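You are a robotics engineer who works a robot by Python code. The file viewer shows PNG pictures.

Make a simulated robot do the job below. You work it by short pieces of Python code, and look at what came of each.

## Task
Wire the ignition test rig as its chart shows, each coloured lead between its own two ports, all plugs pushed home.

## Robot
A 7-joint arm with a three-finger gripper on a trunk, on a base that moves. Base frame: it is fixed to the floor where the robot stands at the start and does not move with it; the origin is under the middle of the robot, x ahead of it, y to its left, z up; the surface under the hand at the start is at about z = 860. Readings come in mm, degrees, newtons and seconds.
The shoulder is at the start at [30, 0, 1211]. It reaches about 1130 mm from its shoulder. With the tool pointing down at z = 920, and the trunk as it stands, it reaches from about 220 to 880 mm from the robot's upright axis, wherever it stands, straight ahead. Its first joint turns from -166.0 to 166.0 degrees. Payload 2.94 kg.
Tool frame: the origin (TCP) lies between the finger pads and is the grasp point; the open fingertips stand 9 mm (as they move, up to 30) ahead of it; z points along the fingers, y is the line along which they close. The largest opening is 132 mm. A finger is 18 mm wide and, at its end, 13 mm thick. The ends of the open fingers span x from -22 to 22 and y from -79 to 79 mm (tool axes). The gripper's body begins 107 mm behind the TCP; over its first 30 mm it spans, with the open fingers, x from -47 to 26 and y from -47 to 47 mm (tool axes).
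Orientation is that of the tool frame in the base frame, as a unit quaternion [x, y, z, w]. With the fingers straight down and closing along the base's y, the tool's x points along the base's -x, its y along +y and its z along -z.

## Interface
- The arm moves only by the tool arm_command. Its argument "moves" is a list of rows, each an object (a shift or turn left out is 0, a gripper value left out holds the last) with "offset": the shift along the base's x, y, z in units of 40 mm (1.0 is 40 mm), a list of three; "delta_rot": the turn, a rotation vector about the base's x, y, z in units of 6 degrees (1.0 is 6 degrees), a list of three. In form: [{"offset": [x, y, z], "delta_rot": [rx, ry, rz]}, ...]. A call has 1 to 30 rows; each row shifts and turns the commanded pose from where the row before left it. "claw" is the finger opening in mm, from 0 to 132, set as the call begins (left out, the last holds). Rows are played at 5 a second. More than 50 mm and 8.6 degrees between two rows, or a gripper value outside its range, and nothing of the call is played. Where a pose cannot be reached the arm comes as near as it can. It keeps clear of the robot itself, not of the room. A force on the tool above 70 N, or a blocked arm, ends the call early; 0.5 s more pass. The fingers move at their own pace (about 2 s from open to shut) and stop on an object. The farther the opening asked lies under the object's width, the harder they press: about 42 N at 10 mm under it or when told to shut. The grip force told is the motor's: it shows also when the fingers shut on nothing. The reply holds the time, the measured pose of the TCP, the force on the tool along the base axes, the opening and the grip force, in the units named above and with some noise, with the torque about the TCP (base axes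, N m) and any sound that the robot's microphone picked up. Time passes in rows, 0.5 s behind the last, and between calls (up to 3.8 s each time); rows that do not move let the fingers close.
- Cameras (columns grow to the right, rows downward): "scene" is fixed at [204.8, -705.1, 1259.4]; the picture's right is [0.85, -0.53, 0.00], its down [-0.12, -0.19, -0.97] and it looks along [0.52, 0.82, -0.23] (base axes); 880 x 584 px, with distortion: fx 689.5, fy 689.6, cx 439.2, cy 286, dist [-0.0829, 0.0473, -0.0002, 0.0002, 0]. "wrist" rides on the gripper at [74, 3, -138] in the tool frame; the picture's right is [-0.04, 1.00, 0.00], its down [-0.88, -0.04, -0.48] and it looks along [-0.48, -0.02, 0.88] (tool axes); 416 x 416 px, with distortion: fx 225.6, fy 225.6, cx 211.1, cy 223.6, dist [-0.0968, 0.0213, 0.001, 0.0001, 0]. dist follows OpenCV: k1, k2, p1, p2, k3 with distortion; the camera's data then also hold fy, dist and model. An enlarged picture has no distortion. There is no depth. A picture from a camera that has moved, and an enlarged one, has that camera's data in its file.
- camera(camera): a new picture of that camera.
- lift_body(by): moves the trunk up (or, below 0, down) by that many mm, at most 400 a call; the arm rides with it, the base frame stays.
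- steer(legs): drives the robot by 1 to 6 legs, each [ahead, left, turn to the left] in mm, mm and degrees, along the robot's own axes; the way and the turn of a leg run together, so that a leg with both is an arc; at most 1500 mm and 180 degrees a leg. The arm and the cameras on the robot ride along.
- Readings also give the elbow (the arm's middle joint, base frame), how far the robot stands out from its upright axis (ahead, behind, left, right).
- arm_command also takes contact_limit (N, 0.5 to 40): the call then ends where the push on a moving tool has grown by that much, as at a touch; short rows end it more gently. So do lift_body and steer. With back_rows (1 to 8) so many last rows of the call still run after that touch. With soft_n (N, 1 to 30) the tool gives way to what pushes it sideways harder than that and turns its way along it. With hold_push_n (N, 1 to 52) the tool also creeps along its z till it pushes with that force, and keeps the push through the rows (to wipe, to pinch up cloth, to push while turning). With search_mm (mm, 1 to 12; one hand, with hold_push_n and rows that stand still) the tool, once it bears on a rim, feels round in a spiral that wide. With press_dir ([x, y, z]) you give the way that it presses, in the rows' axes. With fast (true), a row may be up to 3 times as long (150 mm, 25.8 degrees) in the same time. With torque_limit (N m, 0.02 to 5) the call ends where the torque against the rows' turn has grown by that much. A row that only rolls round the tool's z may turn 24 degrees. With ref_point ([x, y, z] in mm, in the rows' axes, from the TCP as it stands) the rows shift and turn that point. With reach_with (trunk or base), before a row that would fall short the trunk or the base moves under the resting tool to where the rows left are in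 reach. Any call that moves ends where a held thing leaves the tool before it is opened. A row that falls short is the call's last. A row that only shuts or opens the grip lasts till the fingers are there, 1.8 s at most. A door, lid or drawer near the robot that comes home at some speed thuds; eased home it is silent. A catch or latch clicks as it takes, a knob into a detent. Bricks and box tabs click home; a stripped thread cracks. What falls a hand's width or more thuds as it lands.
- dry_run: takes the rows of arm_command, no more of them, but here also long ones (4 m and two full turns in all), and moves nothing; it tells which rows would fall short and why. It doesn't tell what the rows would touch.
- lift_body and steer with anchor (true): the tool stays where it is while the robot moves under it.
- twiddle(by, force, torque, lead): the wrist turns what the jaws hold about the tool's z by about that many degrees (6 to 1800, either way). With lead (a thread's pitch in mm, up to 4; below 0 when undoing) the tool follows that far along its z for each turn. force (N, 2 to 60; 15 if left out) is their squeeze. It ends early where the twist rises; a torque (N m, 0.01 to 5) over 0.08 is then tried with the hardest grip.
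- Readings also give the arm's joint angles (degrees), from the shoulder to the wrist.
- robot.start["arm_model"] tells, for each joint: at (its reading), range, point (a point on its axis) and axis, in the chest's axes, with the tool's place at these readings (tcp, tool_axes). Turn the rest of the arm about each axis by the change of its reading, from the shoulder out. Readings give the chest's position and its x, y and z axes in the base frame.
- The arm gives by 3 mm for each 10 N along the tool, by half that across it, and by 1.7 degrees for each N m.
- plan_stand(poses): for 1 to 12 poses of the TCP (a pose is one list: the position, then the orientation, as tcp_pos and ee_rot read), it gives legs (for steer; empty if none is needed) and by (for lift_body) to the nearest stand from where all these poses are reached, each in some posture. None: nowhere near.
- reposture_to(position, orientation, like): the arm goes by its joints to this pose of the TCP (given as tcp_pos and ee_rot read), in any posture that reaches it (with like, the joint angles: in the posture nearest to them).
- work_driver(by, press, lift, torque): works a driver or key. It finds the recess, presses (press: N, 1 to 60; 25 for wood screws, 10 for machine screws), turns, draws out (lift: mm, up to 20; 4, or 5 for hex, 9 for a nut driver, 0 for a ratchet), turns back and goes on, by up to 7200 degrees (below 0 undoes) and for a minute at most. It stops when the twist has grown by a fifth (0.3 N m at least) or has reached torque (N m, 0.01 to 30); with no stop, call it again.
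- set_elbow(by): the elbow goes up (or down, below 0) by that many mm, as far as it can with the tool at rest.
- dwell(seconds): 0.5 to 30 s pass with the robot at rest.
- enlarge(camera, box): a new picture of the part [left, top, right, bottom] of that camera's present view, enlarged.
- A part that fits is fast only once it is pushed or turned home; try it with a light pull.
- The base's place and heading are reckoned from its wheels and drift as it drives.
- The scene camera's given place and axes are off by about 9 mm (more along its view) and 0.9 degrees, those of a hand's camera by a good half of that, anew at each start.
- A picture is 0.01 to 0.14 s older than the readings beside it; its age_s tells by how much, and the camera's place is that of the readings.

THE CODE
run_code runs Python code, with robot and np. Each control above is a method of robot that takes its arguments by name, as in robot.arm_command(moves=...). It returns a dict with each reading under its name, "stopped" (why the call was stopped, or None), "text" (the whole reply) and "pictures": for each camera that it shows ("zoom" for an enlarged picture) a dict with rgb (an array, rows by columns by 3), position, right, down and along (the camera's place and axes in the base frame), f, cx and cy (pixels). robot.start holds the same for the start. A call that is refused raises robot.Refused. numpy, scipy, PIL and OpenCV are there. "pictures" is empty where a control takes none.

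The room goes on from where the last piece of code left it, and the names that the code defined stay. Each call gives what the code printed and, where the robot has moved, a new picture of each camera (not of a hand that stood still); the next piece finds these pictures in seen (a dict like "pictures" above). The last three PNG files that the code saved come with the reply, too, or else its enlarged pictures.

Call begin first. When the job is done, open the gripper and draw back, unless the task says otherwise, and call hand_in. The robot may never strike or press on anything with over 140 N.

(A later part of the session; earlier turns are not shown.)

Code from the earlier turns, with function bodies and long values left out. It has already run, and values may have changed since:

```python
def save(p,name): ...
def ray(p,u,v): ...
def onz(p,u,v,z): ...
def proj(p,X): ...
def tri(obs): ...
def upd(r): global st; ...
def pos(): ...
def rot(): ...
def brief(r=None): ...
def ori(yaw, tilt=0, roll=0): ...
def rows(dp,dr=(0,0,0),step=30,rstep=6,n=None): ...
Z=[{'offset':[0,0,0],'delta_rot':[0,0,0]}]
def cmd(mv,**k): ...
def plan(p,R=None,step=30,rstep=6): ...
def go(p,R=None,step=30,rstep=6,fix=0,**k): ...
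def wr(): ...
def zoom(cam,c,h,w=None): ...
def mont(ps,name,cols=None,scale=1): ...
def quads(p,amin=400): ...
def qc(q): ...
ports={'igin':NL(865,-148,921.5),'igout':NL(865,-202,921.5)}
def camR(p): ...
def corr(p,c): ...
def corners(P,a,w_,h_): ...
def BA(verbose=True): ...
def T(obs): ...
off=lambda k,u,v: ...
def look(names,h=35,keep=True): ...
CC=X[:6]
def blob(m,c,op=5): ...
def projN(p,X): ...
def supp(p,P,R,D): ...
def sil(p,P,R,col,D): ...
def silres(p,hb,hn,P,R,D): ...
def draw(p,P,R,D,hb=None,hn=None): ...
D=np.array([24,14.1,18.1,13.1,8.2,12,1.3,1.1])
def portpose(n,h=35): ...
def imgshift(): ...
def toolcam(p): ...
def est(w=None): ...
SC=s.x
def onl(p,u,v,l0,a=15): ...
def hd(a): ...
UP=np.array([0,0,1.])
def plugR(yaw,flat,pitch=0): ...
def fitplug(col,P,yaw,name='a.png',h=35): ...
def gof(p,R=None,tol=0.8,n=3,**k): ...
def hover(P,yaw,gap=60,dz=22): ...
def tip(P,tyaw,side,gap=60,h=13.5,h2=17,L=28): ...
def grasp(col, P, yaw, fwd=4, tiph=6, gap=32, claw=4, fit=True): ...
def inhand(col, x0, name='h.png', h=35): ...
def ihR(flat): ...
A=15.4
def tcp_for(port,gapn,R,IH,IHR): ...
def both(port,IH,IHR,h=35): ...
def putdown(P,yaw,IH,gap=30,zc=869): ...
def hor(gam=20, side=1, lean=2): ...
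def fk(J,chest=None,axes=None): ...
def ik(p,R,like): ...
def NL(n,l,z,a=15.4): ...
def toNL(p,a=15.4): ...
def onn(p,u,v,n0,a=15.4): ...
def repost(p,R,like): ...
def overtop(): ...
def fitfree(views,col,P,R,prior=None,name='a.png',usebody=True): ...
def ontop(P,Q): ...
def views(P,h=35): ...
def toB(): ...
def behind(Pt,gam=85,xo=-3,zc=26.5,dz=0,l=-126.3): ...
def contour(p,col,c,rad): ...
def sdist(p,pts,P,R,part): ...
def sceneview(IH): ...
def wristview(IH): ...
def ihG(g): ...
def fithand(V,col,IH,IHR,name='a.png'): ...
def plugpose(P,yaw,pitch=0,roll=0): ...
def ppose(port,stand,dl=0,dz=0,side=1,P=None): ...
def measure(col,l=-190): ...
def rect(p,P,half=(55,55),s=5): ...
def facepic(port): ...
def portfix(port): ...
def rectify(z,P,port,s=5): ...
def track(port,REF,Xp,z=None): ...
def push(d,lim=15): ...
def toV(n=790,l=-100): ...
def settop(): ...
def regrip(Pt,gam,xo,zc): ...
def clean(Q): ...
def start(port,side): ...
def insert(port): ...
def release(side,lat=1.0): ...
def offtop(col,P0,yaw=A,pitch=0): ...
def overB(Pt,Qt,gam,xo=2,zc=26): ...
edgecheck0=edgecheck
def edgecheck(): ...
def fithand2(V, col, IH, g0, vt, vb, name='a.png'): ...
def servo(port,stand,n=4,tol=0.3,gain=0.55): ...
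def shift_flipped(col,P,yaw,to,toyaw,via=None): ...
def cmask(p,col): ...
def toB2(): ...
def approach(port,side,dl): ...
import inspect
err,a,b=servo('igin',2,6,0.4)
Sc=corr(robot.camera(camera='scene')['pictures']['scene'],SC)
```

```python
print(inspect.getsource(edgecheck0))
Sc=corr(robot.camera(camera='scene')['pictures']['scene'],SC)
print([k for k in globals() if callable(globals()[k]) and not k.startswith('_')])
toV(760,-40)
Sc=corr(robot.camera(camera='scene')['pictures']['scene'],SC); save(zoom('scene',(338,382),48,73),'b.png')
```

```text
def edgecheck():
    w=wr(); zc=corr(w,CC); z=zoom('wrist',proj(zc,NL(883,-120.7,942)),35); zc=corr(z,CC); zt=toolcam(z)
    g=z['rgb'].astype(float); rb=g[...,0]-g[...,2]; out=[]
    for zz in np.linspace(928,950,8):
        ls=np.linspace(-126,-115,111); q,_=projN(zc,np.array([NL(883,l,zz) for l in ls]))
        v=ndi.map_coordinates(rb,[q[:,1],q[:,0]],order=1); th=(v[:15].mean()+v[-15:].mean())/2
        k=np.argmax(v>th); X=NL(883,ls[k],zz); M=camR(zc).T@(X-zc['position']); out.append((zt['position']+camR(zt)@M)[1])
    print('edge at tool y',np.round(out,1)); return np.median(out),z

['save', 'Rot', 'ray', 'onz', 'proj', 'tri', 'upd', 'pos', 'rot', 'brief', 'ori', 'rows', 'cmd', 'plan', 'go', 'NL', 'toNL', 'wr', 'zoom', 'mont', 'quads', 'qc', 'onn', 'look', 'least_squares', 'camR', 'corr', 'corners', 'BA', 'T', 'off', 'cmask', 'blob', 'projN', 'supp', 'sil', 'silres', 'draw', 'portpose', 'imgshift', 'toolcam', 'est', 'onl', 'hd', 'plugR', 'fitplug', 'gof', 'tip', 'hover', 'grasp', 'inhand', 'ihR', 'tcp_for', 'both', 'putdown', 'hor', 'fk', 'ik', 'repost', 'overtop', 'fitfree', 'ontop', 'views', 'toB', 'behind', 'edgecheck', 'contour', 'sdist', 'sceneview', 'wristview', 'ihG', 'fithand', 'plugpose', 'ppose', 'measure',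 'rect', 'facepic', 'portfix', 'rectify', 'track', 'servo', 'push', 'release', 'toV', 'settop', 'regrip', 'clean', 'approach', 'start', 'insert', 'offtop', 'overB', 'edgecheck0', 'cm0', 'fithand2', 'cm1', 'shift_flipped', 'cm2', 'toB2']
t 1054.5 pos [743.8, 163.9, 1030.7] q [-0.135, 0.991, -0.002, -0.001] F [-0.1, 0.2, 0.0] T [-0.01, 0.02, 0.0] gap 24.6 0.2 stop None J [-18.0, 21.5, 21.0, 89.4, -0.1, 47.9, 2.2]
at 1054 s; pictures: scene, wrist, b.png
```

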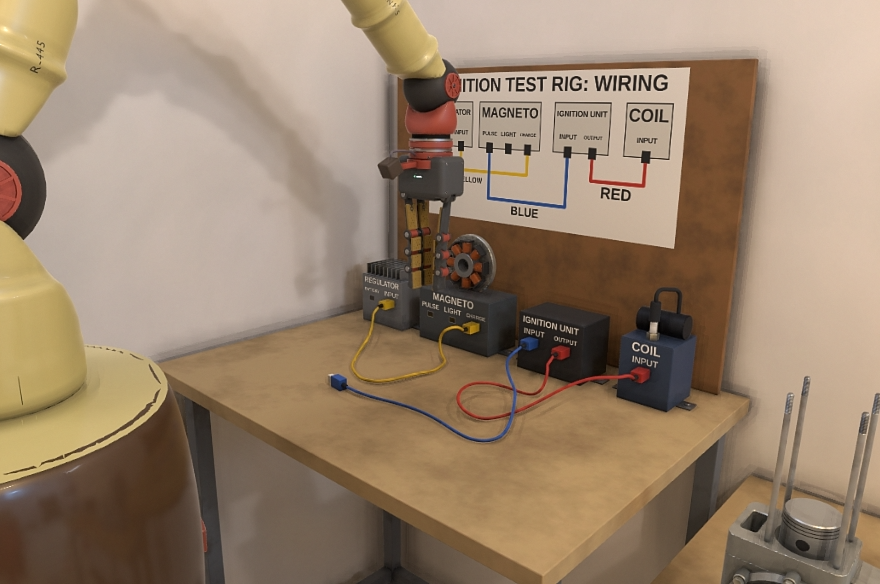

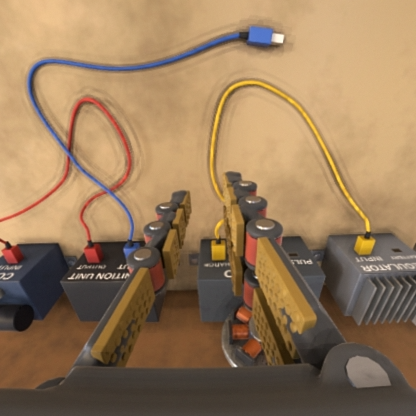

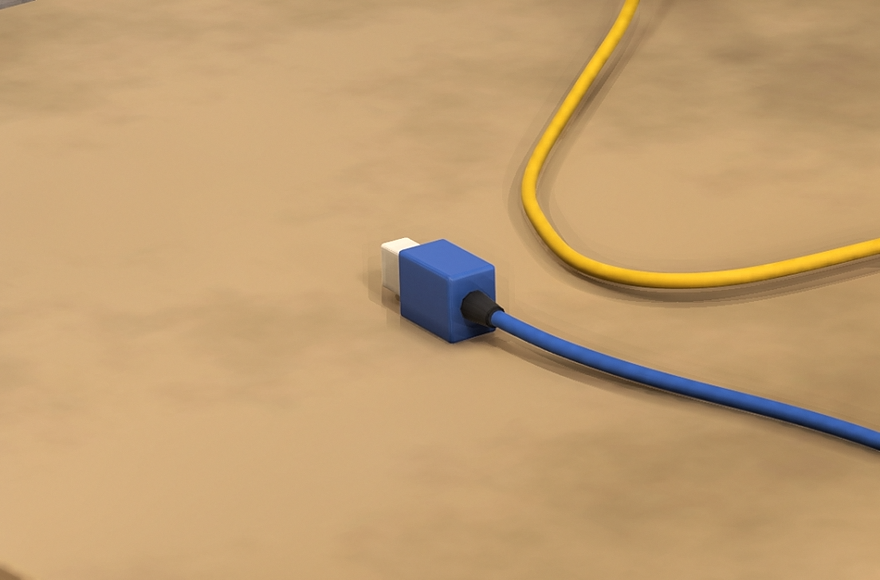

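```python
w=wr(); wc=corr(w,CC)
P=onz(wc,260,36,869); Pn=onz(wc,278,39,869)
yaw=np.degrees(np.arctan2(*(Pn-P)[[1,0]])); print(toNL(P),yaw)
P,yaw,fl=fitplug('b',P,yaw,h=30,name='c.png'); print(toNL(P),yaw,fl)
go(P+UP*70,ori(yaw),claw=50); hover(P,yaw,gap=50,dz=35); brief()
P,yaw,fl=fitplug('b',P,yaw,h=45); print(toNL(P),yaw,fl)
```

```text
[625.65  19.74 869.  ] 96.75703136227374
  edge [597.81 185.28 866.22  98.16] cost 8.64
  flat [593.75 187.33 850.39  97.81] cost 30.63
[625.55  19.87 866.22] 98.16426381186858 0
t 1060.3 pos [598.2, 185.0, 925.3] q [0.754, -0.657, 0.001, 0.003] F [-0.3, 0.1, 0.0] T [0.02, 0.01, 0.02] gap 50.1 0.1 stop None J [-26.0, 14.9, 32.7, 105.8, -0.7, 26.6, -71.7]
  edge [600.59 183.92 869.15  98.49] cost 1.07
  flat [600.52 185.79 864.62  98.36] cost 15.05
[627.87  17.83 869.15] 98.4919170309168 0
at 1060 s; pictures: scene, wrist, c.png, a.png
```

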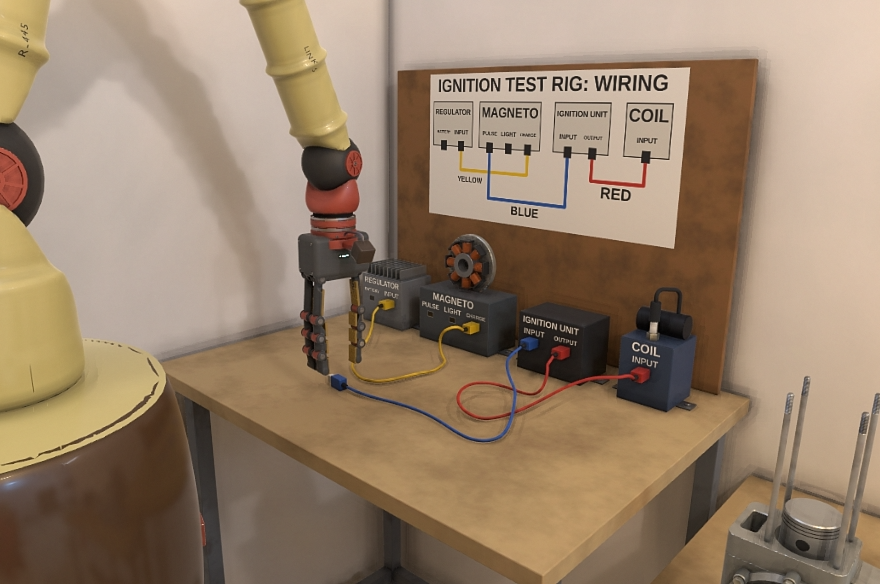

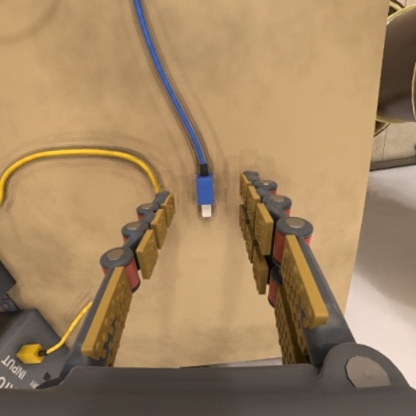

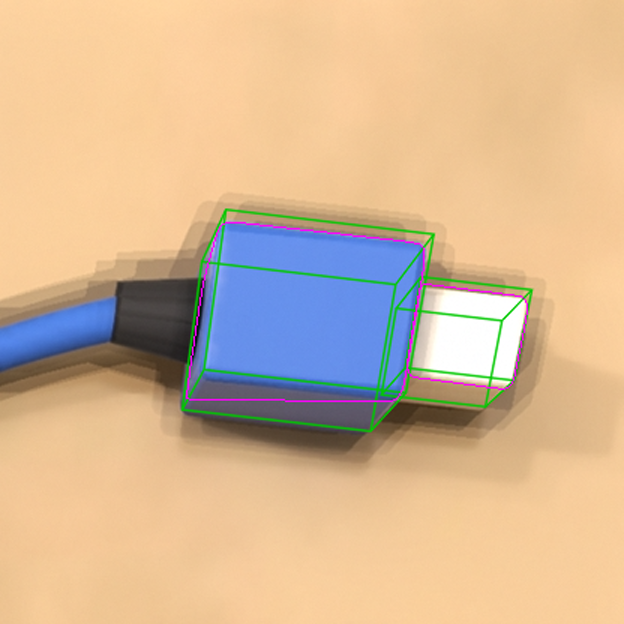

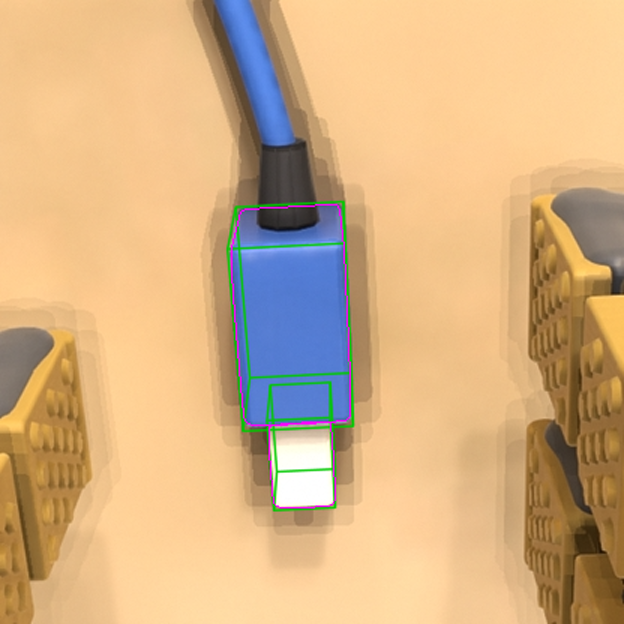

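```python
res=grasp('b',P,yaw,fwd=0,tiph=5,gap=28)
if res is not None:
    P,yaw=res
    IH=np.array([1,-0.7,26]); cmd(rows(UP*50,n=4)); brief()
    go(NL(700,-10,970),ori(60),step=12,rstep=4); brief()
    go(NL(790,-70,1010),ori(25),step=12,rstep=4); brief()
```

```text
edge [599.1  185.12 869.29  98.45] cost 0.69
  flat [598.89 186.92 865.39  98.36] cost 15.36
t 1065.0 pos [599.3, 185.6, 894.8] q [0.76, -0.649, 0.002, 0.001] F [0.2, 0.3, -0.2] T [-0.01, -0.03, -0.01] gap 28.0 0.1 stop None J [-25.9, 17.9, 34.3, 104.2, -0.4, 23.4, -73.0]
t 1067.6 pos [600.0, 187.1, 895.3] q [0.76, -0.65, 0.002, 0.002] F [-0.9, 0.8, 0.6] T [0.0, 0.01, 0.02] gap 13.9 38.2 stop None J [-25.9, 18.0, 34.2, 104.1, -0.5, 23.5, -73.0]
t 1068.9 pos [597.5, 184.7, 946.1] q [0.76, -0.65, 0.002, 0.001] F [0.4, 0.5, -0.2] T [0.03, -0.01, -0.03] gap 13.9 38.5 stop None J [-25.9, 13.0, 31.8, 106.4, -0.4, 28.7, -73.0]
t 1071.2 pos [679.9, 176.3, 969.1] q [-0.499, 0.867, -0.001, -0.001] F [0.1, 0.0, 0.2] T [-0.03, 0.0, 0.02] gap 13.9 37.5 stop None J [-21.4, 18.6, 27.7, 96.8, -0.2, 36.7, -38.6]
t 1073.6 pos [780.8, 143.7, 1010.0] q [-0.216, 0.976, 0.0, 0.001] F [0.1, 0.0, -0.2] T [0.04, 0.02, 0.03] gap 13.9 38.3 stop None J [-15.3, 26.2, 21.9, 84.1, 0.1, 47.4, -10.0]
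at 1074 s; pictures: scene, wrist, g.png
```

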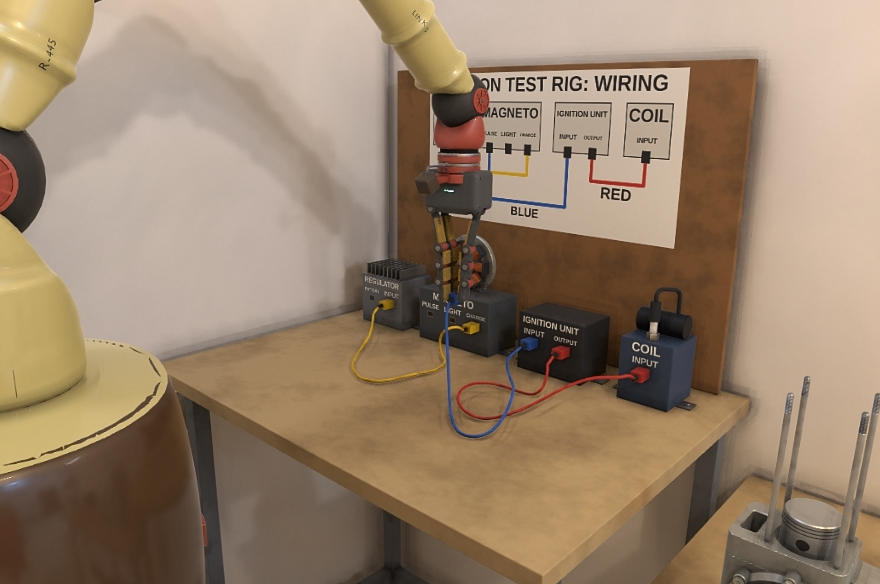

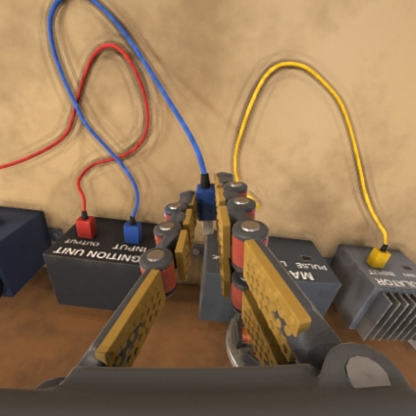

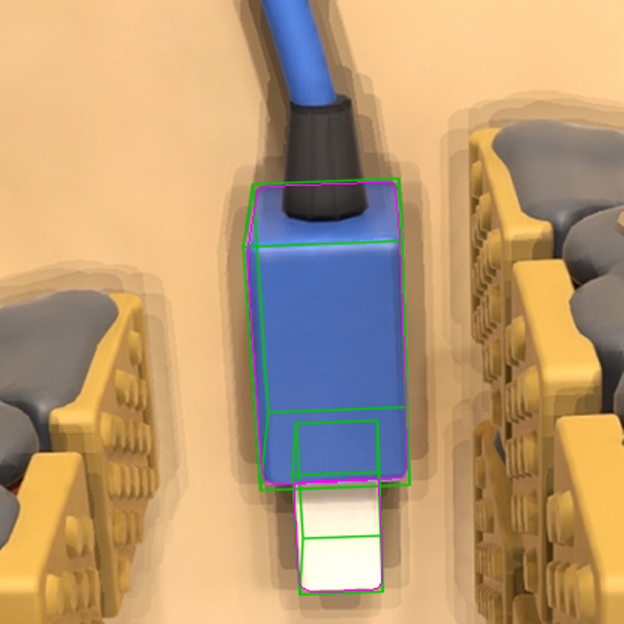

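```python
go(NL(820,-100,1015),ori(A),step=12,rstep=4)
TOP=NL(930,-133,964); overtop()
```

```text
t 1080.5 pos [932.7, 121.1, 998.0] q [-0.134, 0.991, 0.0, 0.0] F [0.1, -0.4, -0.3] T [-0.02, 0.01, 0.0] gap 13.9 38.1 stop None J [-10.6, 49.1, 12.1, 56.5, 0.1, 61.9, -5.1]
at 1081 s; pictures: scene, wrist, a.png
```

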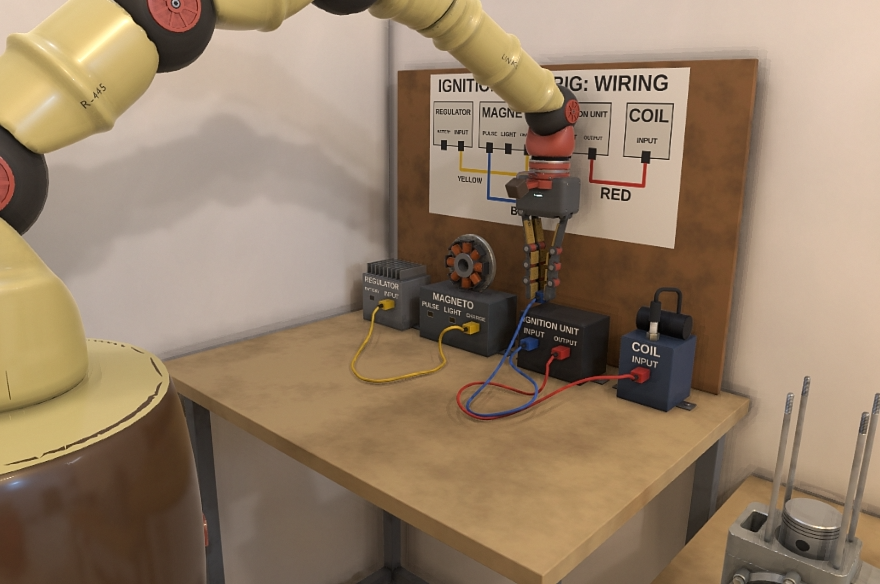

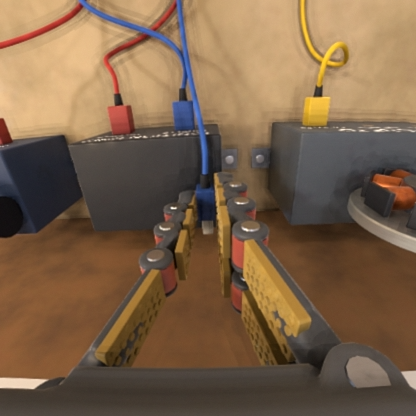

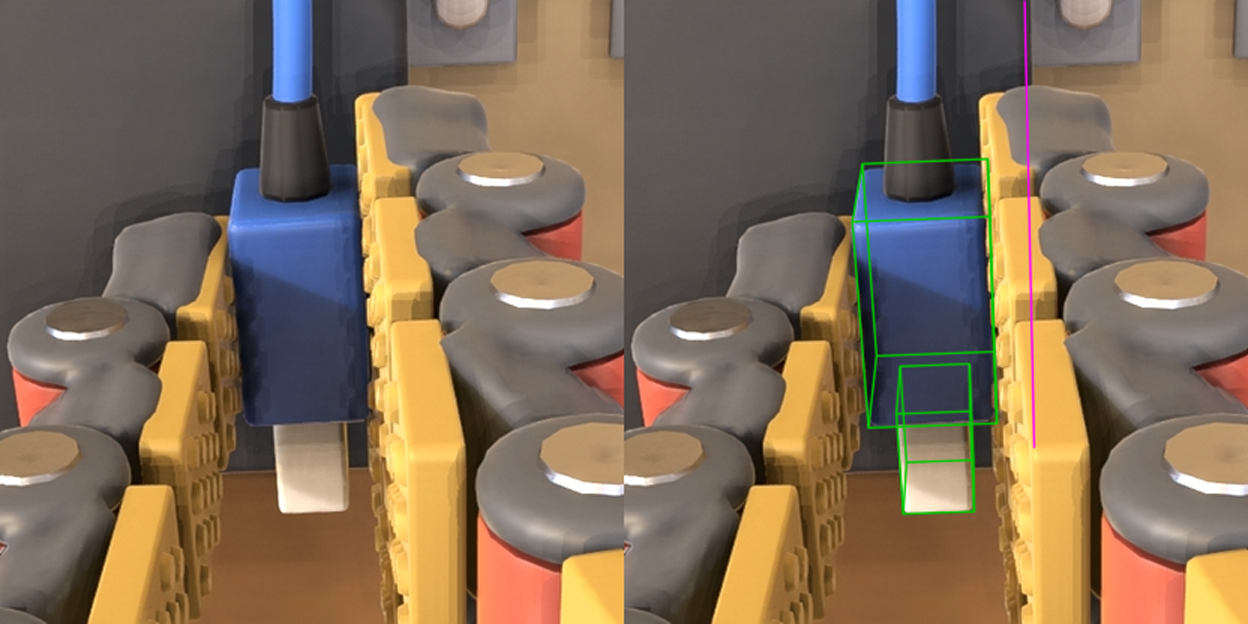

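```python
settop()
```

```text
t 1083.3 pos [935.9, 120.0, 989.2] q [-0.134, 0.991, 0.0, -0.001] F [-0.5, 0.3, 0.6] T [-0.01, 0.02, 0.03] gap 13.9 38.0 stop stopped in row 12: the force on the tool changed by as much as was asked; the commanded pose now lies on the row's line, as far along as the tool got J [-10.6, 50.2, 12.0, 55.7, 0.1, 61.8, -5.1]
[ 934.15 -132.81  989.92]
t 1085.5 pos [935.7, 119.9, 989.2] q [-0.134, 0.991, 0.0, -0.001] F [0.2, 0.4, -0.2] T [0.0, -0.01, -0.03] gap 22.0 0.1 stop None J [-10.6, 50.1, 12.1, 55.8, 0.0, 61.8, -5.1]
at 1088 s; pictures: scene, wrist, a.png, b.png
```

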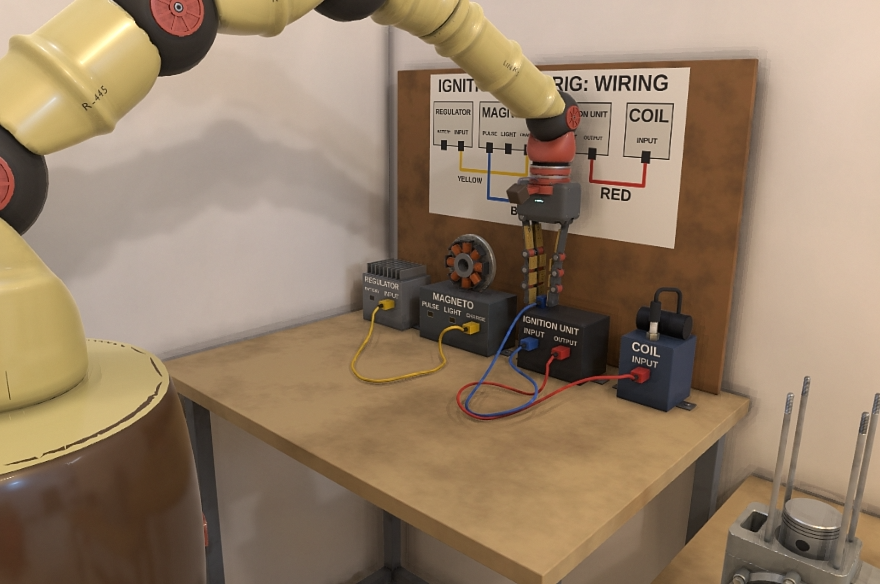

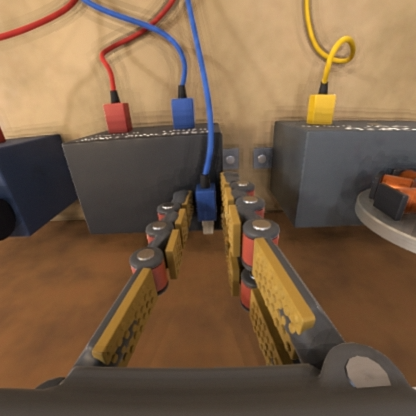

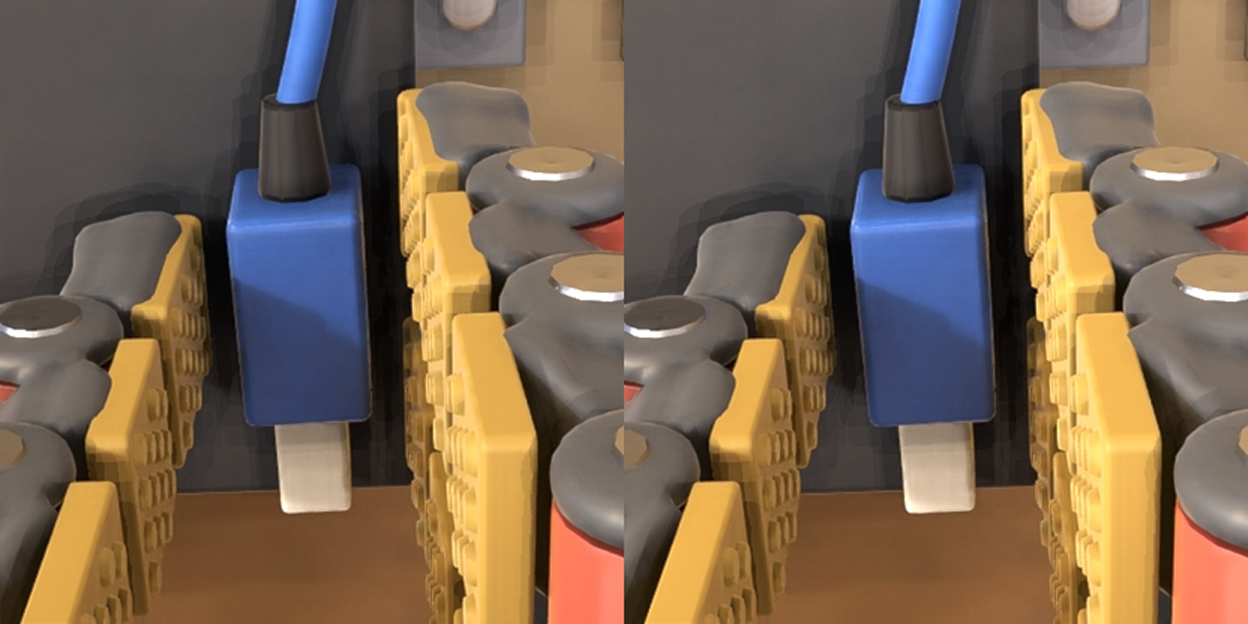

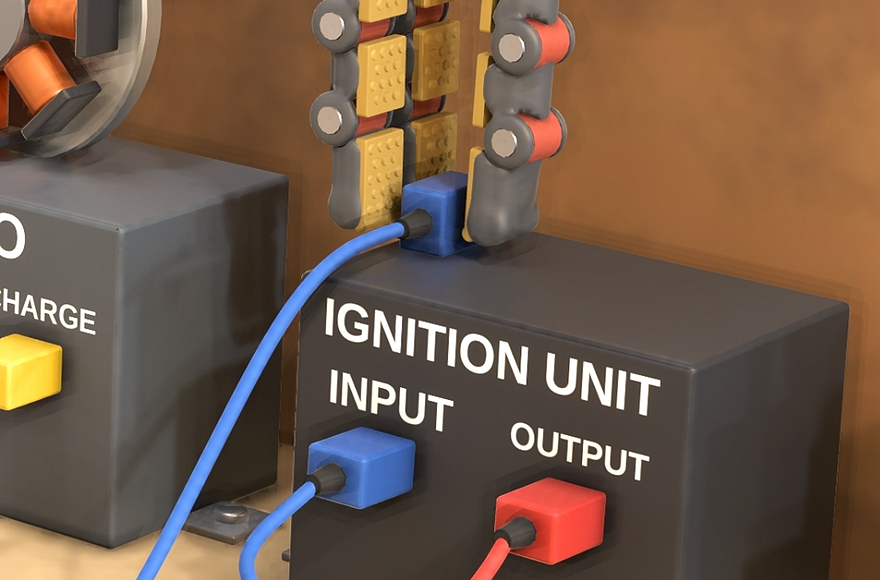

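```python
Pt,Qt=offtop('b',NL(930,-133,964.3),A,0)
print(toNL(Pt),Qt.as_euler('ZYX',degrees=True))
Pt[2]=964.3
gam,xo,zc=72,2,26
try:
    overB(Pt,Qt,gam,xo,zc)
except robot.Refused as e:
    print('refused',e)
```

```text
fit [ 932.38 -133.46  965.56] yaw,pitch,roll [16.02 -1.04 -0.37] scene off [-0.59 -0.03 -0.83] cost 12.42
[ 932.38 -133.46  965.56] [16.02 -1.04 -0.37]
t 1097.8 pos [852.6, 103.3, 1089.5] q [-0.102, 0.76, 0.086, 0.637] F [-0.3, 0.2, -0.6] T [0.01, -0.02, -0.01] gap 43.8 0.0 stop None J [-7.3, 6.8, 49.7, 101.5, -9.6, -58.4, 3.7]
t 1100.3 pos [909.3, 119.2, 1023.3] q [-0.108, 0.801, 0.078, 0.584] F [-0.4, 0.5, 0.6] T [0.01, 0.02, 0.01] gap 43.8 0.0 stop None J [-8.6, 18.7, 46.7, 91.1, -9.0, -49.2, 3.8]
t 1101.6 pos [909.7, 119.5, 1004.0] q [-0.109, 0.801, 0.078, 0.583] F [-0.1, 0.1, -0.4] T [-0.02, 0.0, 0.01] gap 43.8 0.1 stop None J [-8.5, 21.7, 47.2, 89.6, -8.8, -51.1, 3.3]
at 1102 s; pictures: scene, wrist, c.png, a.png
```

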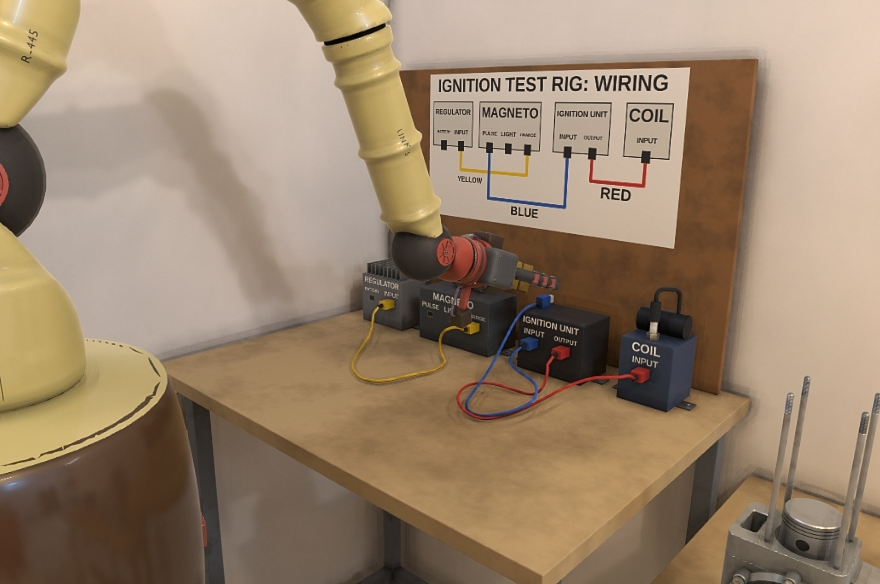

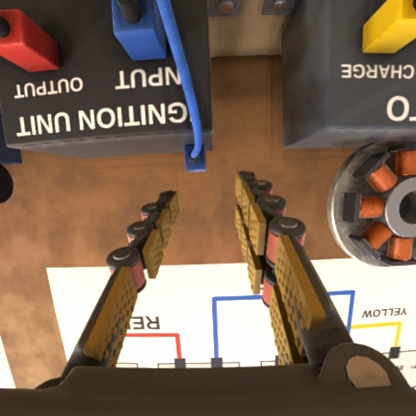

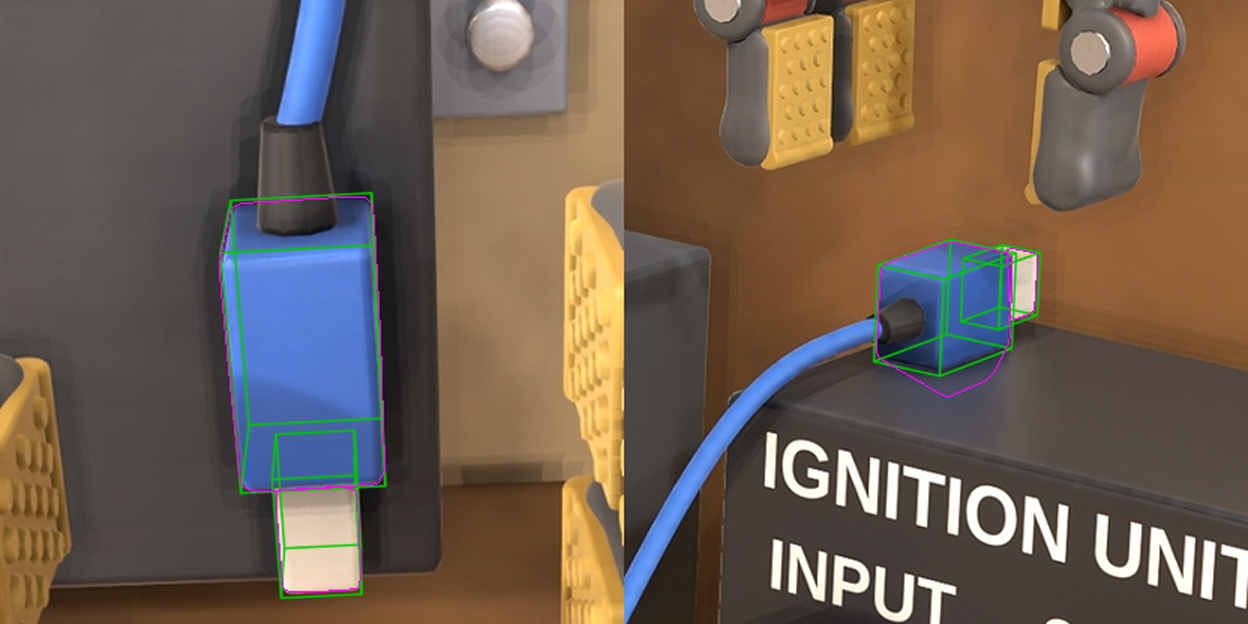

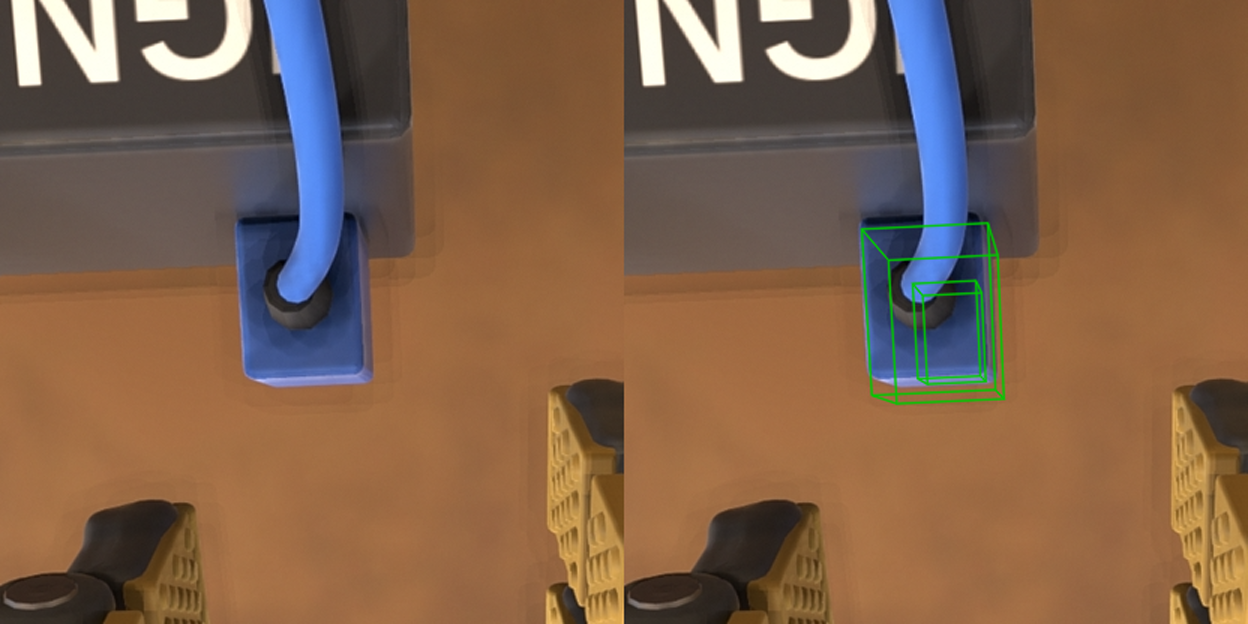

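```python
p,R=behind(Pt,gam,xo=xo,zc=zc)
r=go(p+UP*4,R,contact_limit=3)
if not r['stopped']:
    r=gof(p,R,contact_limit=3); brief()
ey,z=edgecheck0()
w=wr(); z2=zoom('wrist',proj(corr(w,CC),Pt),50)
mont([z,draw(corr(z2,CC),Pt,Qt,D)],'a.png',2,1.5)
Sc=corr(robot.camera(camera='scene')['pictures']['scene'],SC); save(zoom('scene',proj(Sc,TOP-UP*20-hd(A)*40),60,90),'b.png')
```

```text
t 1103.8 pos [909.8, 119.8, 973.7] q [-0.109, 0.801, 0.078, 0.583] F [-0.3, -0.1, 0.3] T [-0.02, 0.02, -0.01] gap 43.8 0.1 stop None J [-8.6, 25.1, 48.3, 87.4, -8.5, -53.4, 2.8]
edge at tool y [5.9 5.9 5.9 5.9 5.9 5.9 5.9 5.8]
at 1104 s; pictures: scene, wrist, a.png, b.png
```

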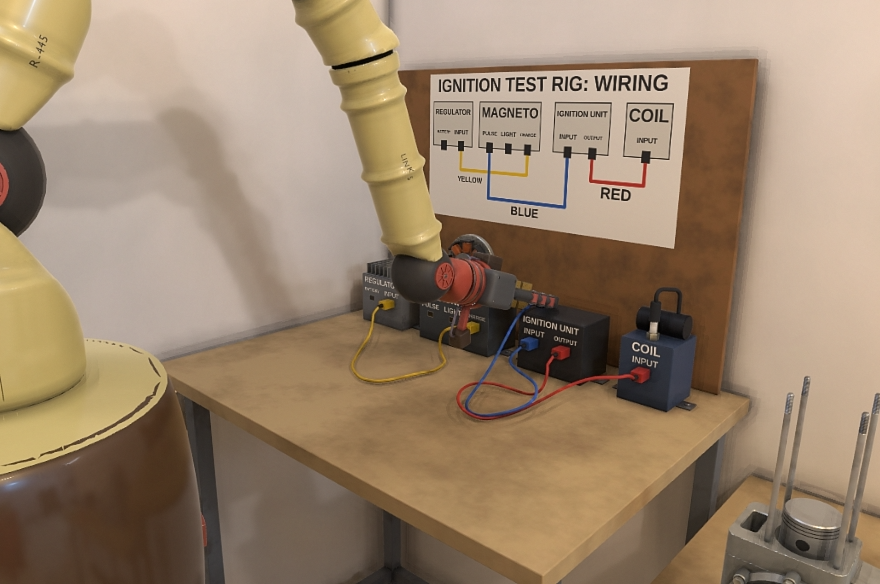

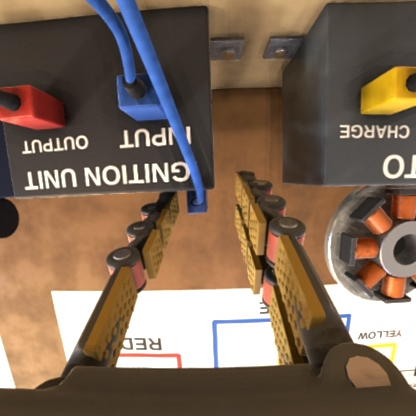

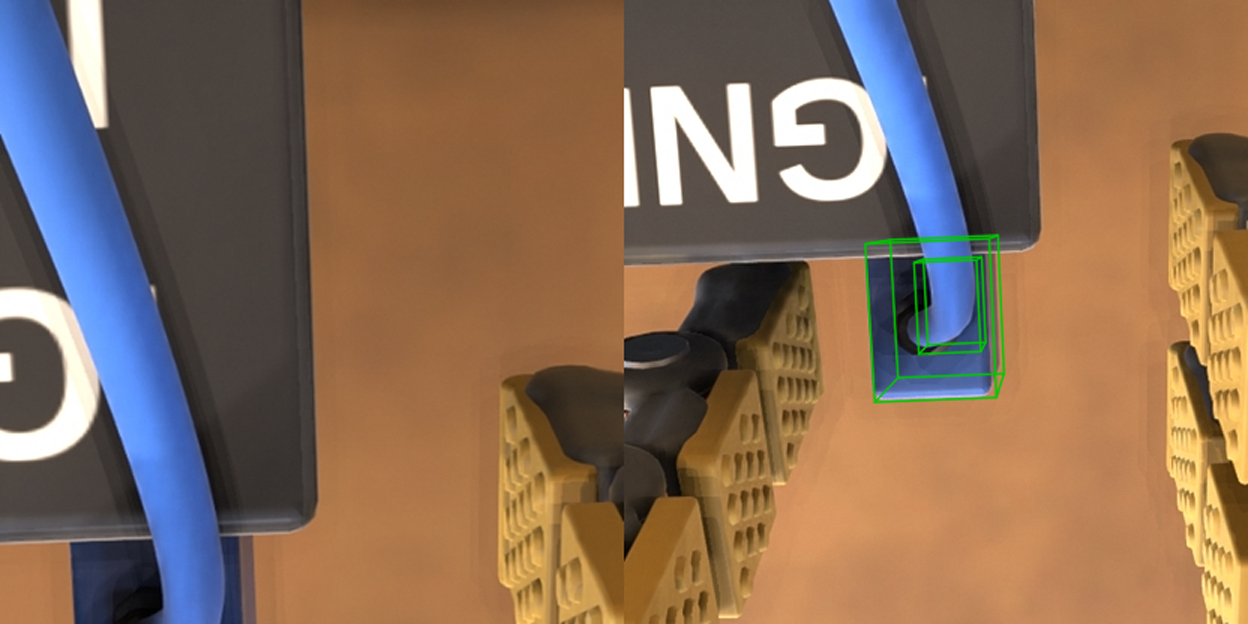

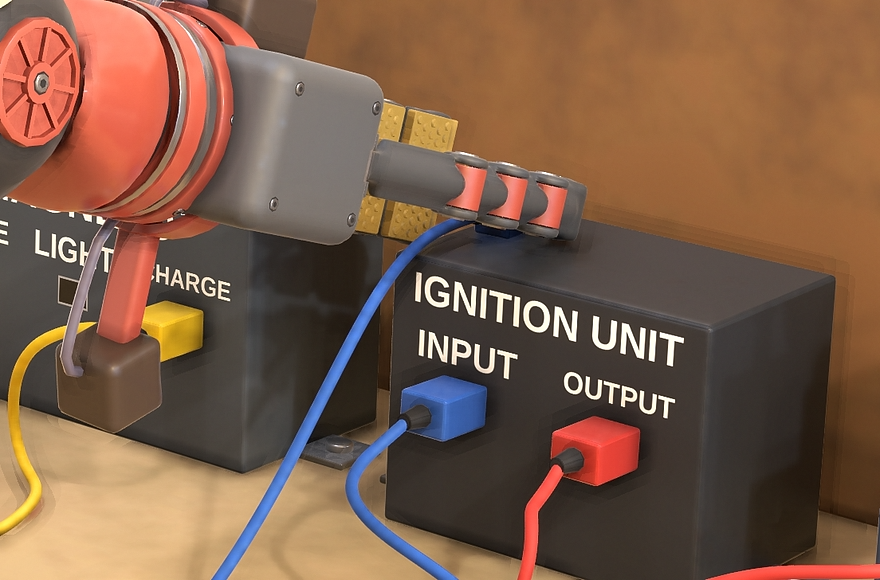

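```python
cmd(rows(hd(A+90)*(ey-4.8))+Z*2)
ey,z=edgecheck0()
if abs(ey-4.8)>0.7:
    cmd(rows(hd(A+90)*(ey-4.8))+Z*2); ey,z=edgecheck0()
cmd(Z*3,claw=26); cmd(Z*4,claw=18); brief(); cmd(Z*6,claw=3); brief()
cmd(rows(UP*25,n=8)+Z*2,contact_limit=5); brief()
IH=np.array([1,-0.6,27.]); IHR=ihG(70)
mont([wristview(IH),draw(wristview(IH),IH,IHR,D)],'a.png',2,1.5)
```

```text
edge at tool y [5.3 5.3 5.3 5.3 5.2 5.2 5.2 5.2]
t 1107.0 pos [909.7, 121.8, 974.7] q [-0.106, 0.802, 0.082, 0.582] F [0.1, -0.7, -0.8] T [0.02, 0.01, -0.01] gap 17.8 0.0 stop None J [-8.6, 25.1, 48.2, 87.4, -8.7, -53.2, 3.5]
t 1109.2 pos [909.4, 121.7, 975.0] q [-0.107, 0.802, 0.083, 0.582] F [0.8, -0.3, 1.2] T [-0.05, 0.01, -0.02] gap 13.8 37.9 stop None J [-8.6, 25.0, 48.2, 87.5, -8.6, -53.1, 3.5]
t 1111.4 pos [907.7, 120.3, 999.0] q [-0.107, 0.802, 0.083, 0.582] F [0.8, -0.1, -0.6] T [0.02, 0.01, -0.04] gap 13.8 37.3 stop None J [-8.6, 22.2, 47.5, 89.3, -8.9, -51.4, 3.8]
at 1111 s; pictures: scene, wrist, a.png
```

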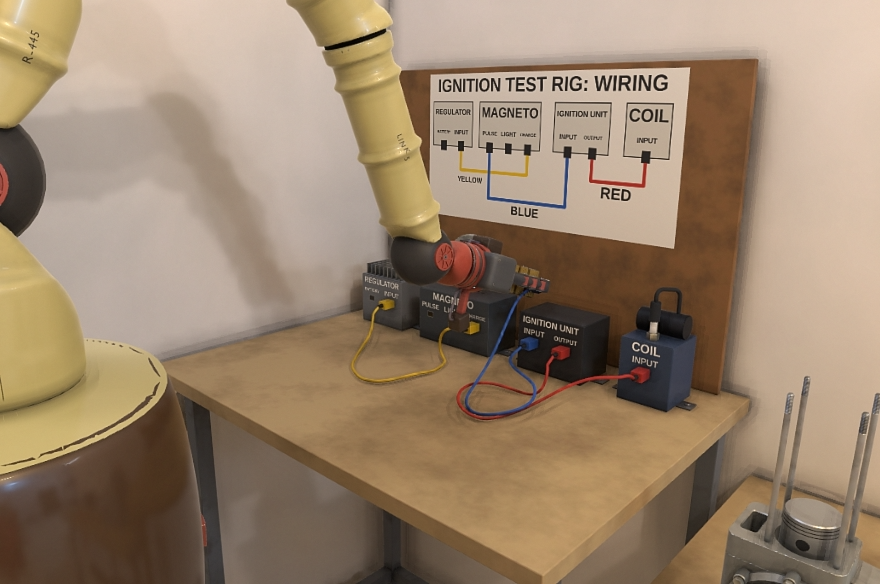

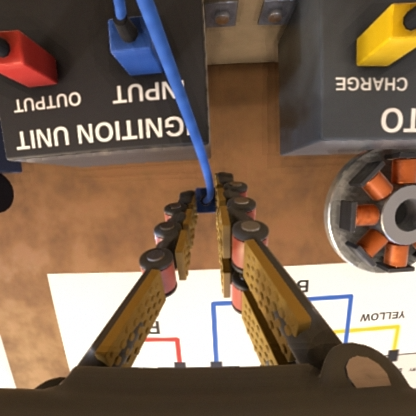

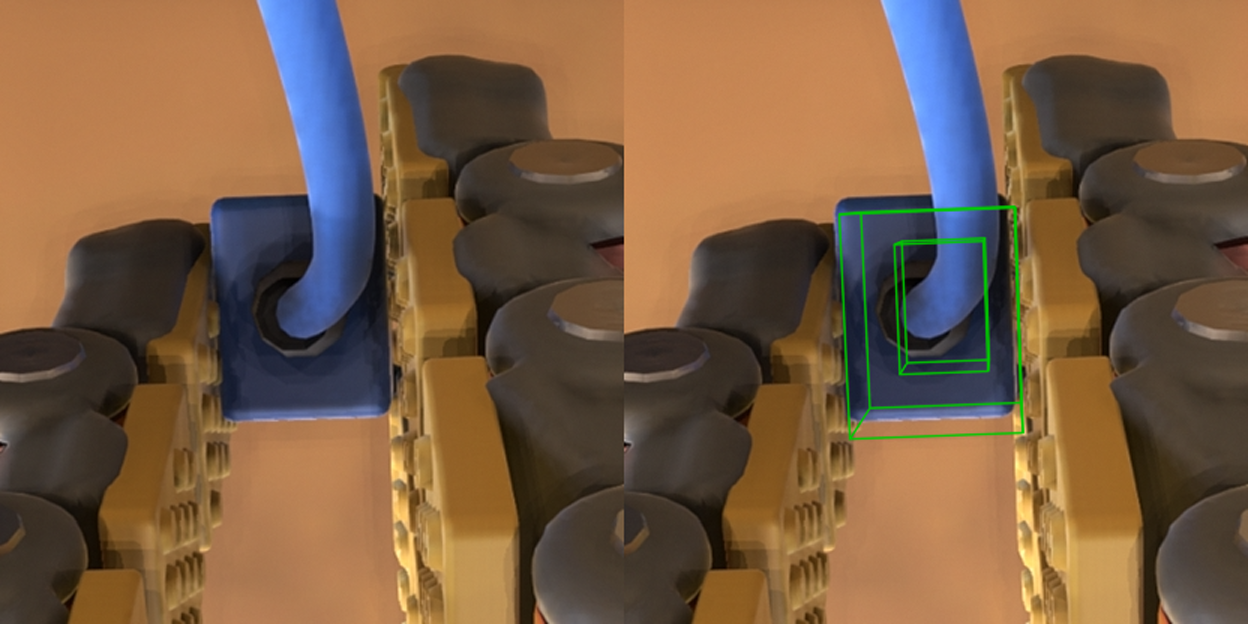

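```python
cmd(rows(UP*10,n=2))
IH=np.array([2.2,-0.6,27.5]); IHR=ihG(72)
go(pos()-hd(A)*70+UP*5)
(IH1,IHR1),V=measure('b',-110)
```

```text
t 1116.5 pos [790.8, 120.1, 1005.1] q [0.16, 0.738, -0.142, 0.64] F [0.4, -1.2, 0.0] T [0.01, -0.01, 0.02] gap 13.8 38.0 stop None J [-33.8, 22.6, 52.0, 91.4, 60.6, -75.0, -12.3]
t 1120.7 pos [796.4, 130.4, 1007.9] q [-0.241, 0.748, -0.54, 0.302] F [0.5, -0.1, 0.2] T [-0.05, 0.01, -0.02] gap 13.8 37.8 stop None J [-37.1, 34.5, 33.1, 90.4, 85.5, -73.7, -100.9]
IH [ 3.42 -0.68 25.25] gamma 69.3 skew 0.4 rel [0.55 0.   0.37] offs [-0.    0.   -0.92 -1.03 -0.64  0.8   0.    0.  ]
at 1121 s; pictures: scene, wrist, a.png
```

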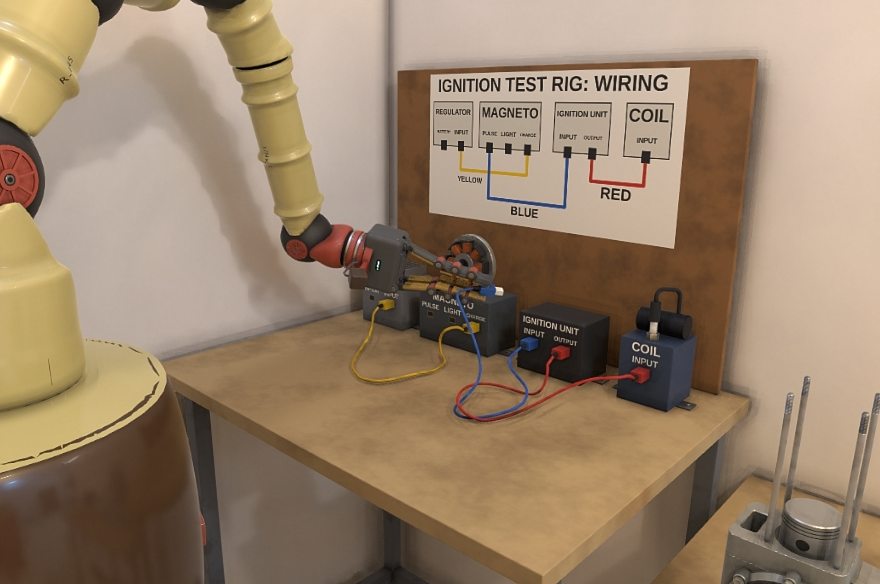

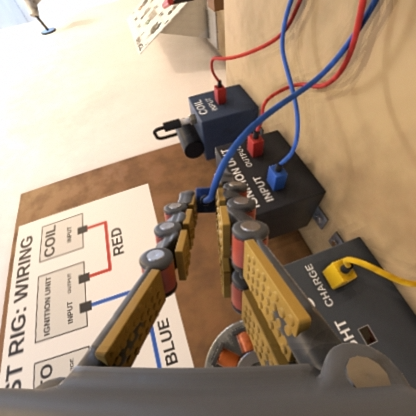

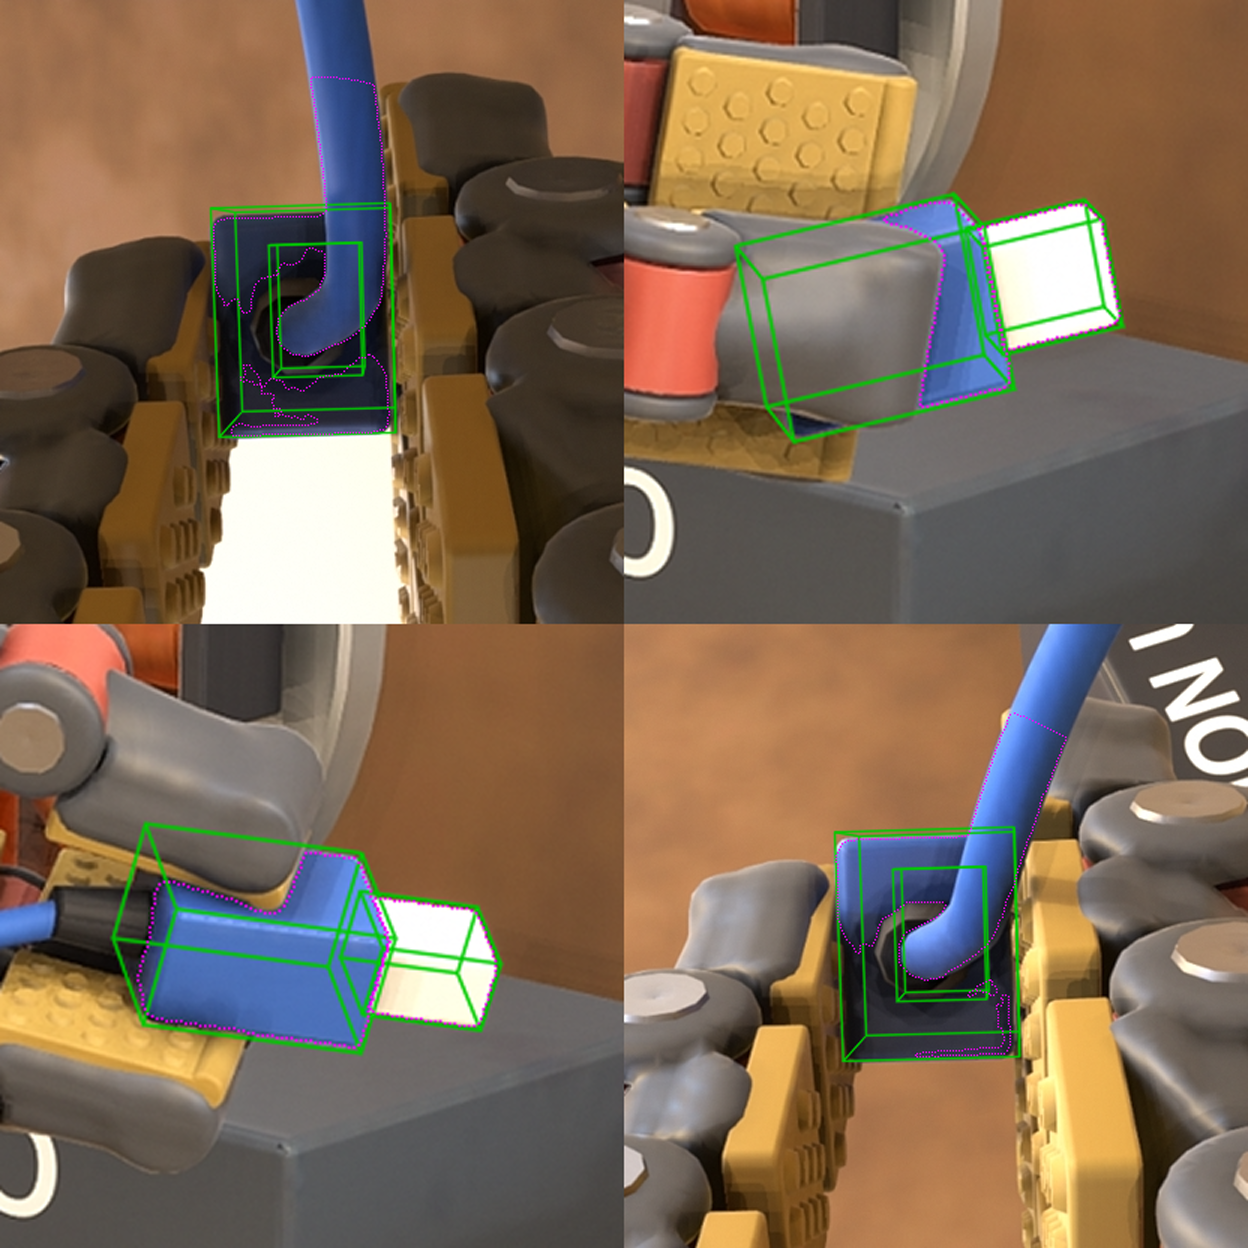

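```python
IH2,IHR2=fithand2(V,'b',IH1,69.3,213.5/1.5,435/1.5,name='c.png')
save(zoom('scene',(500,385),60,90),'b.png')
```

```text
IH,gamma,skew [ 2.44 -0.58 26.52 69.4   0.48] offs [-2.29 -0.22 -1.93  0.74]
at 1121 s; pictures: c.png, b.png
```

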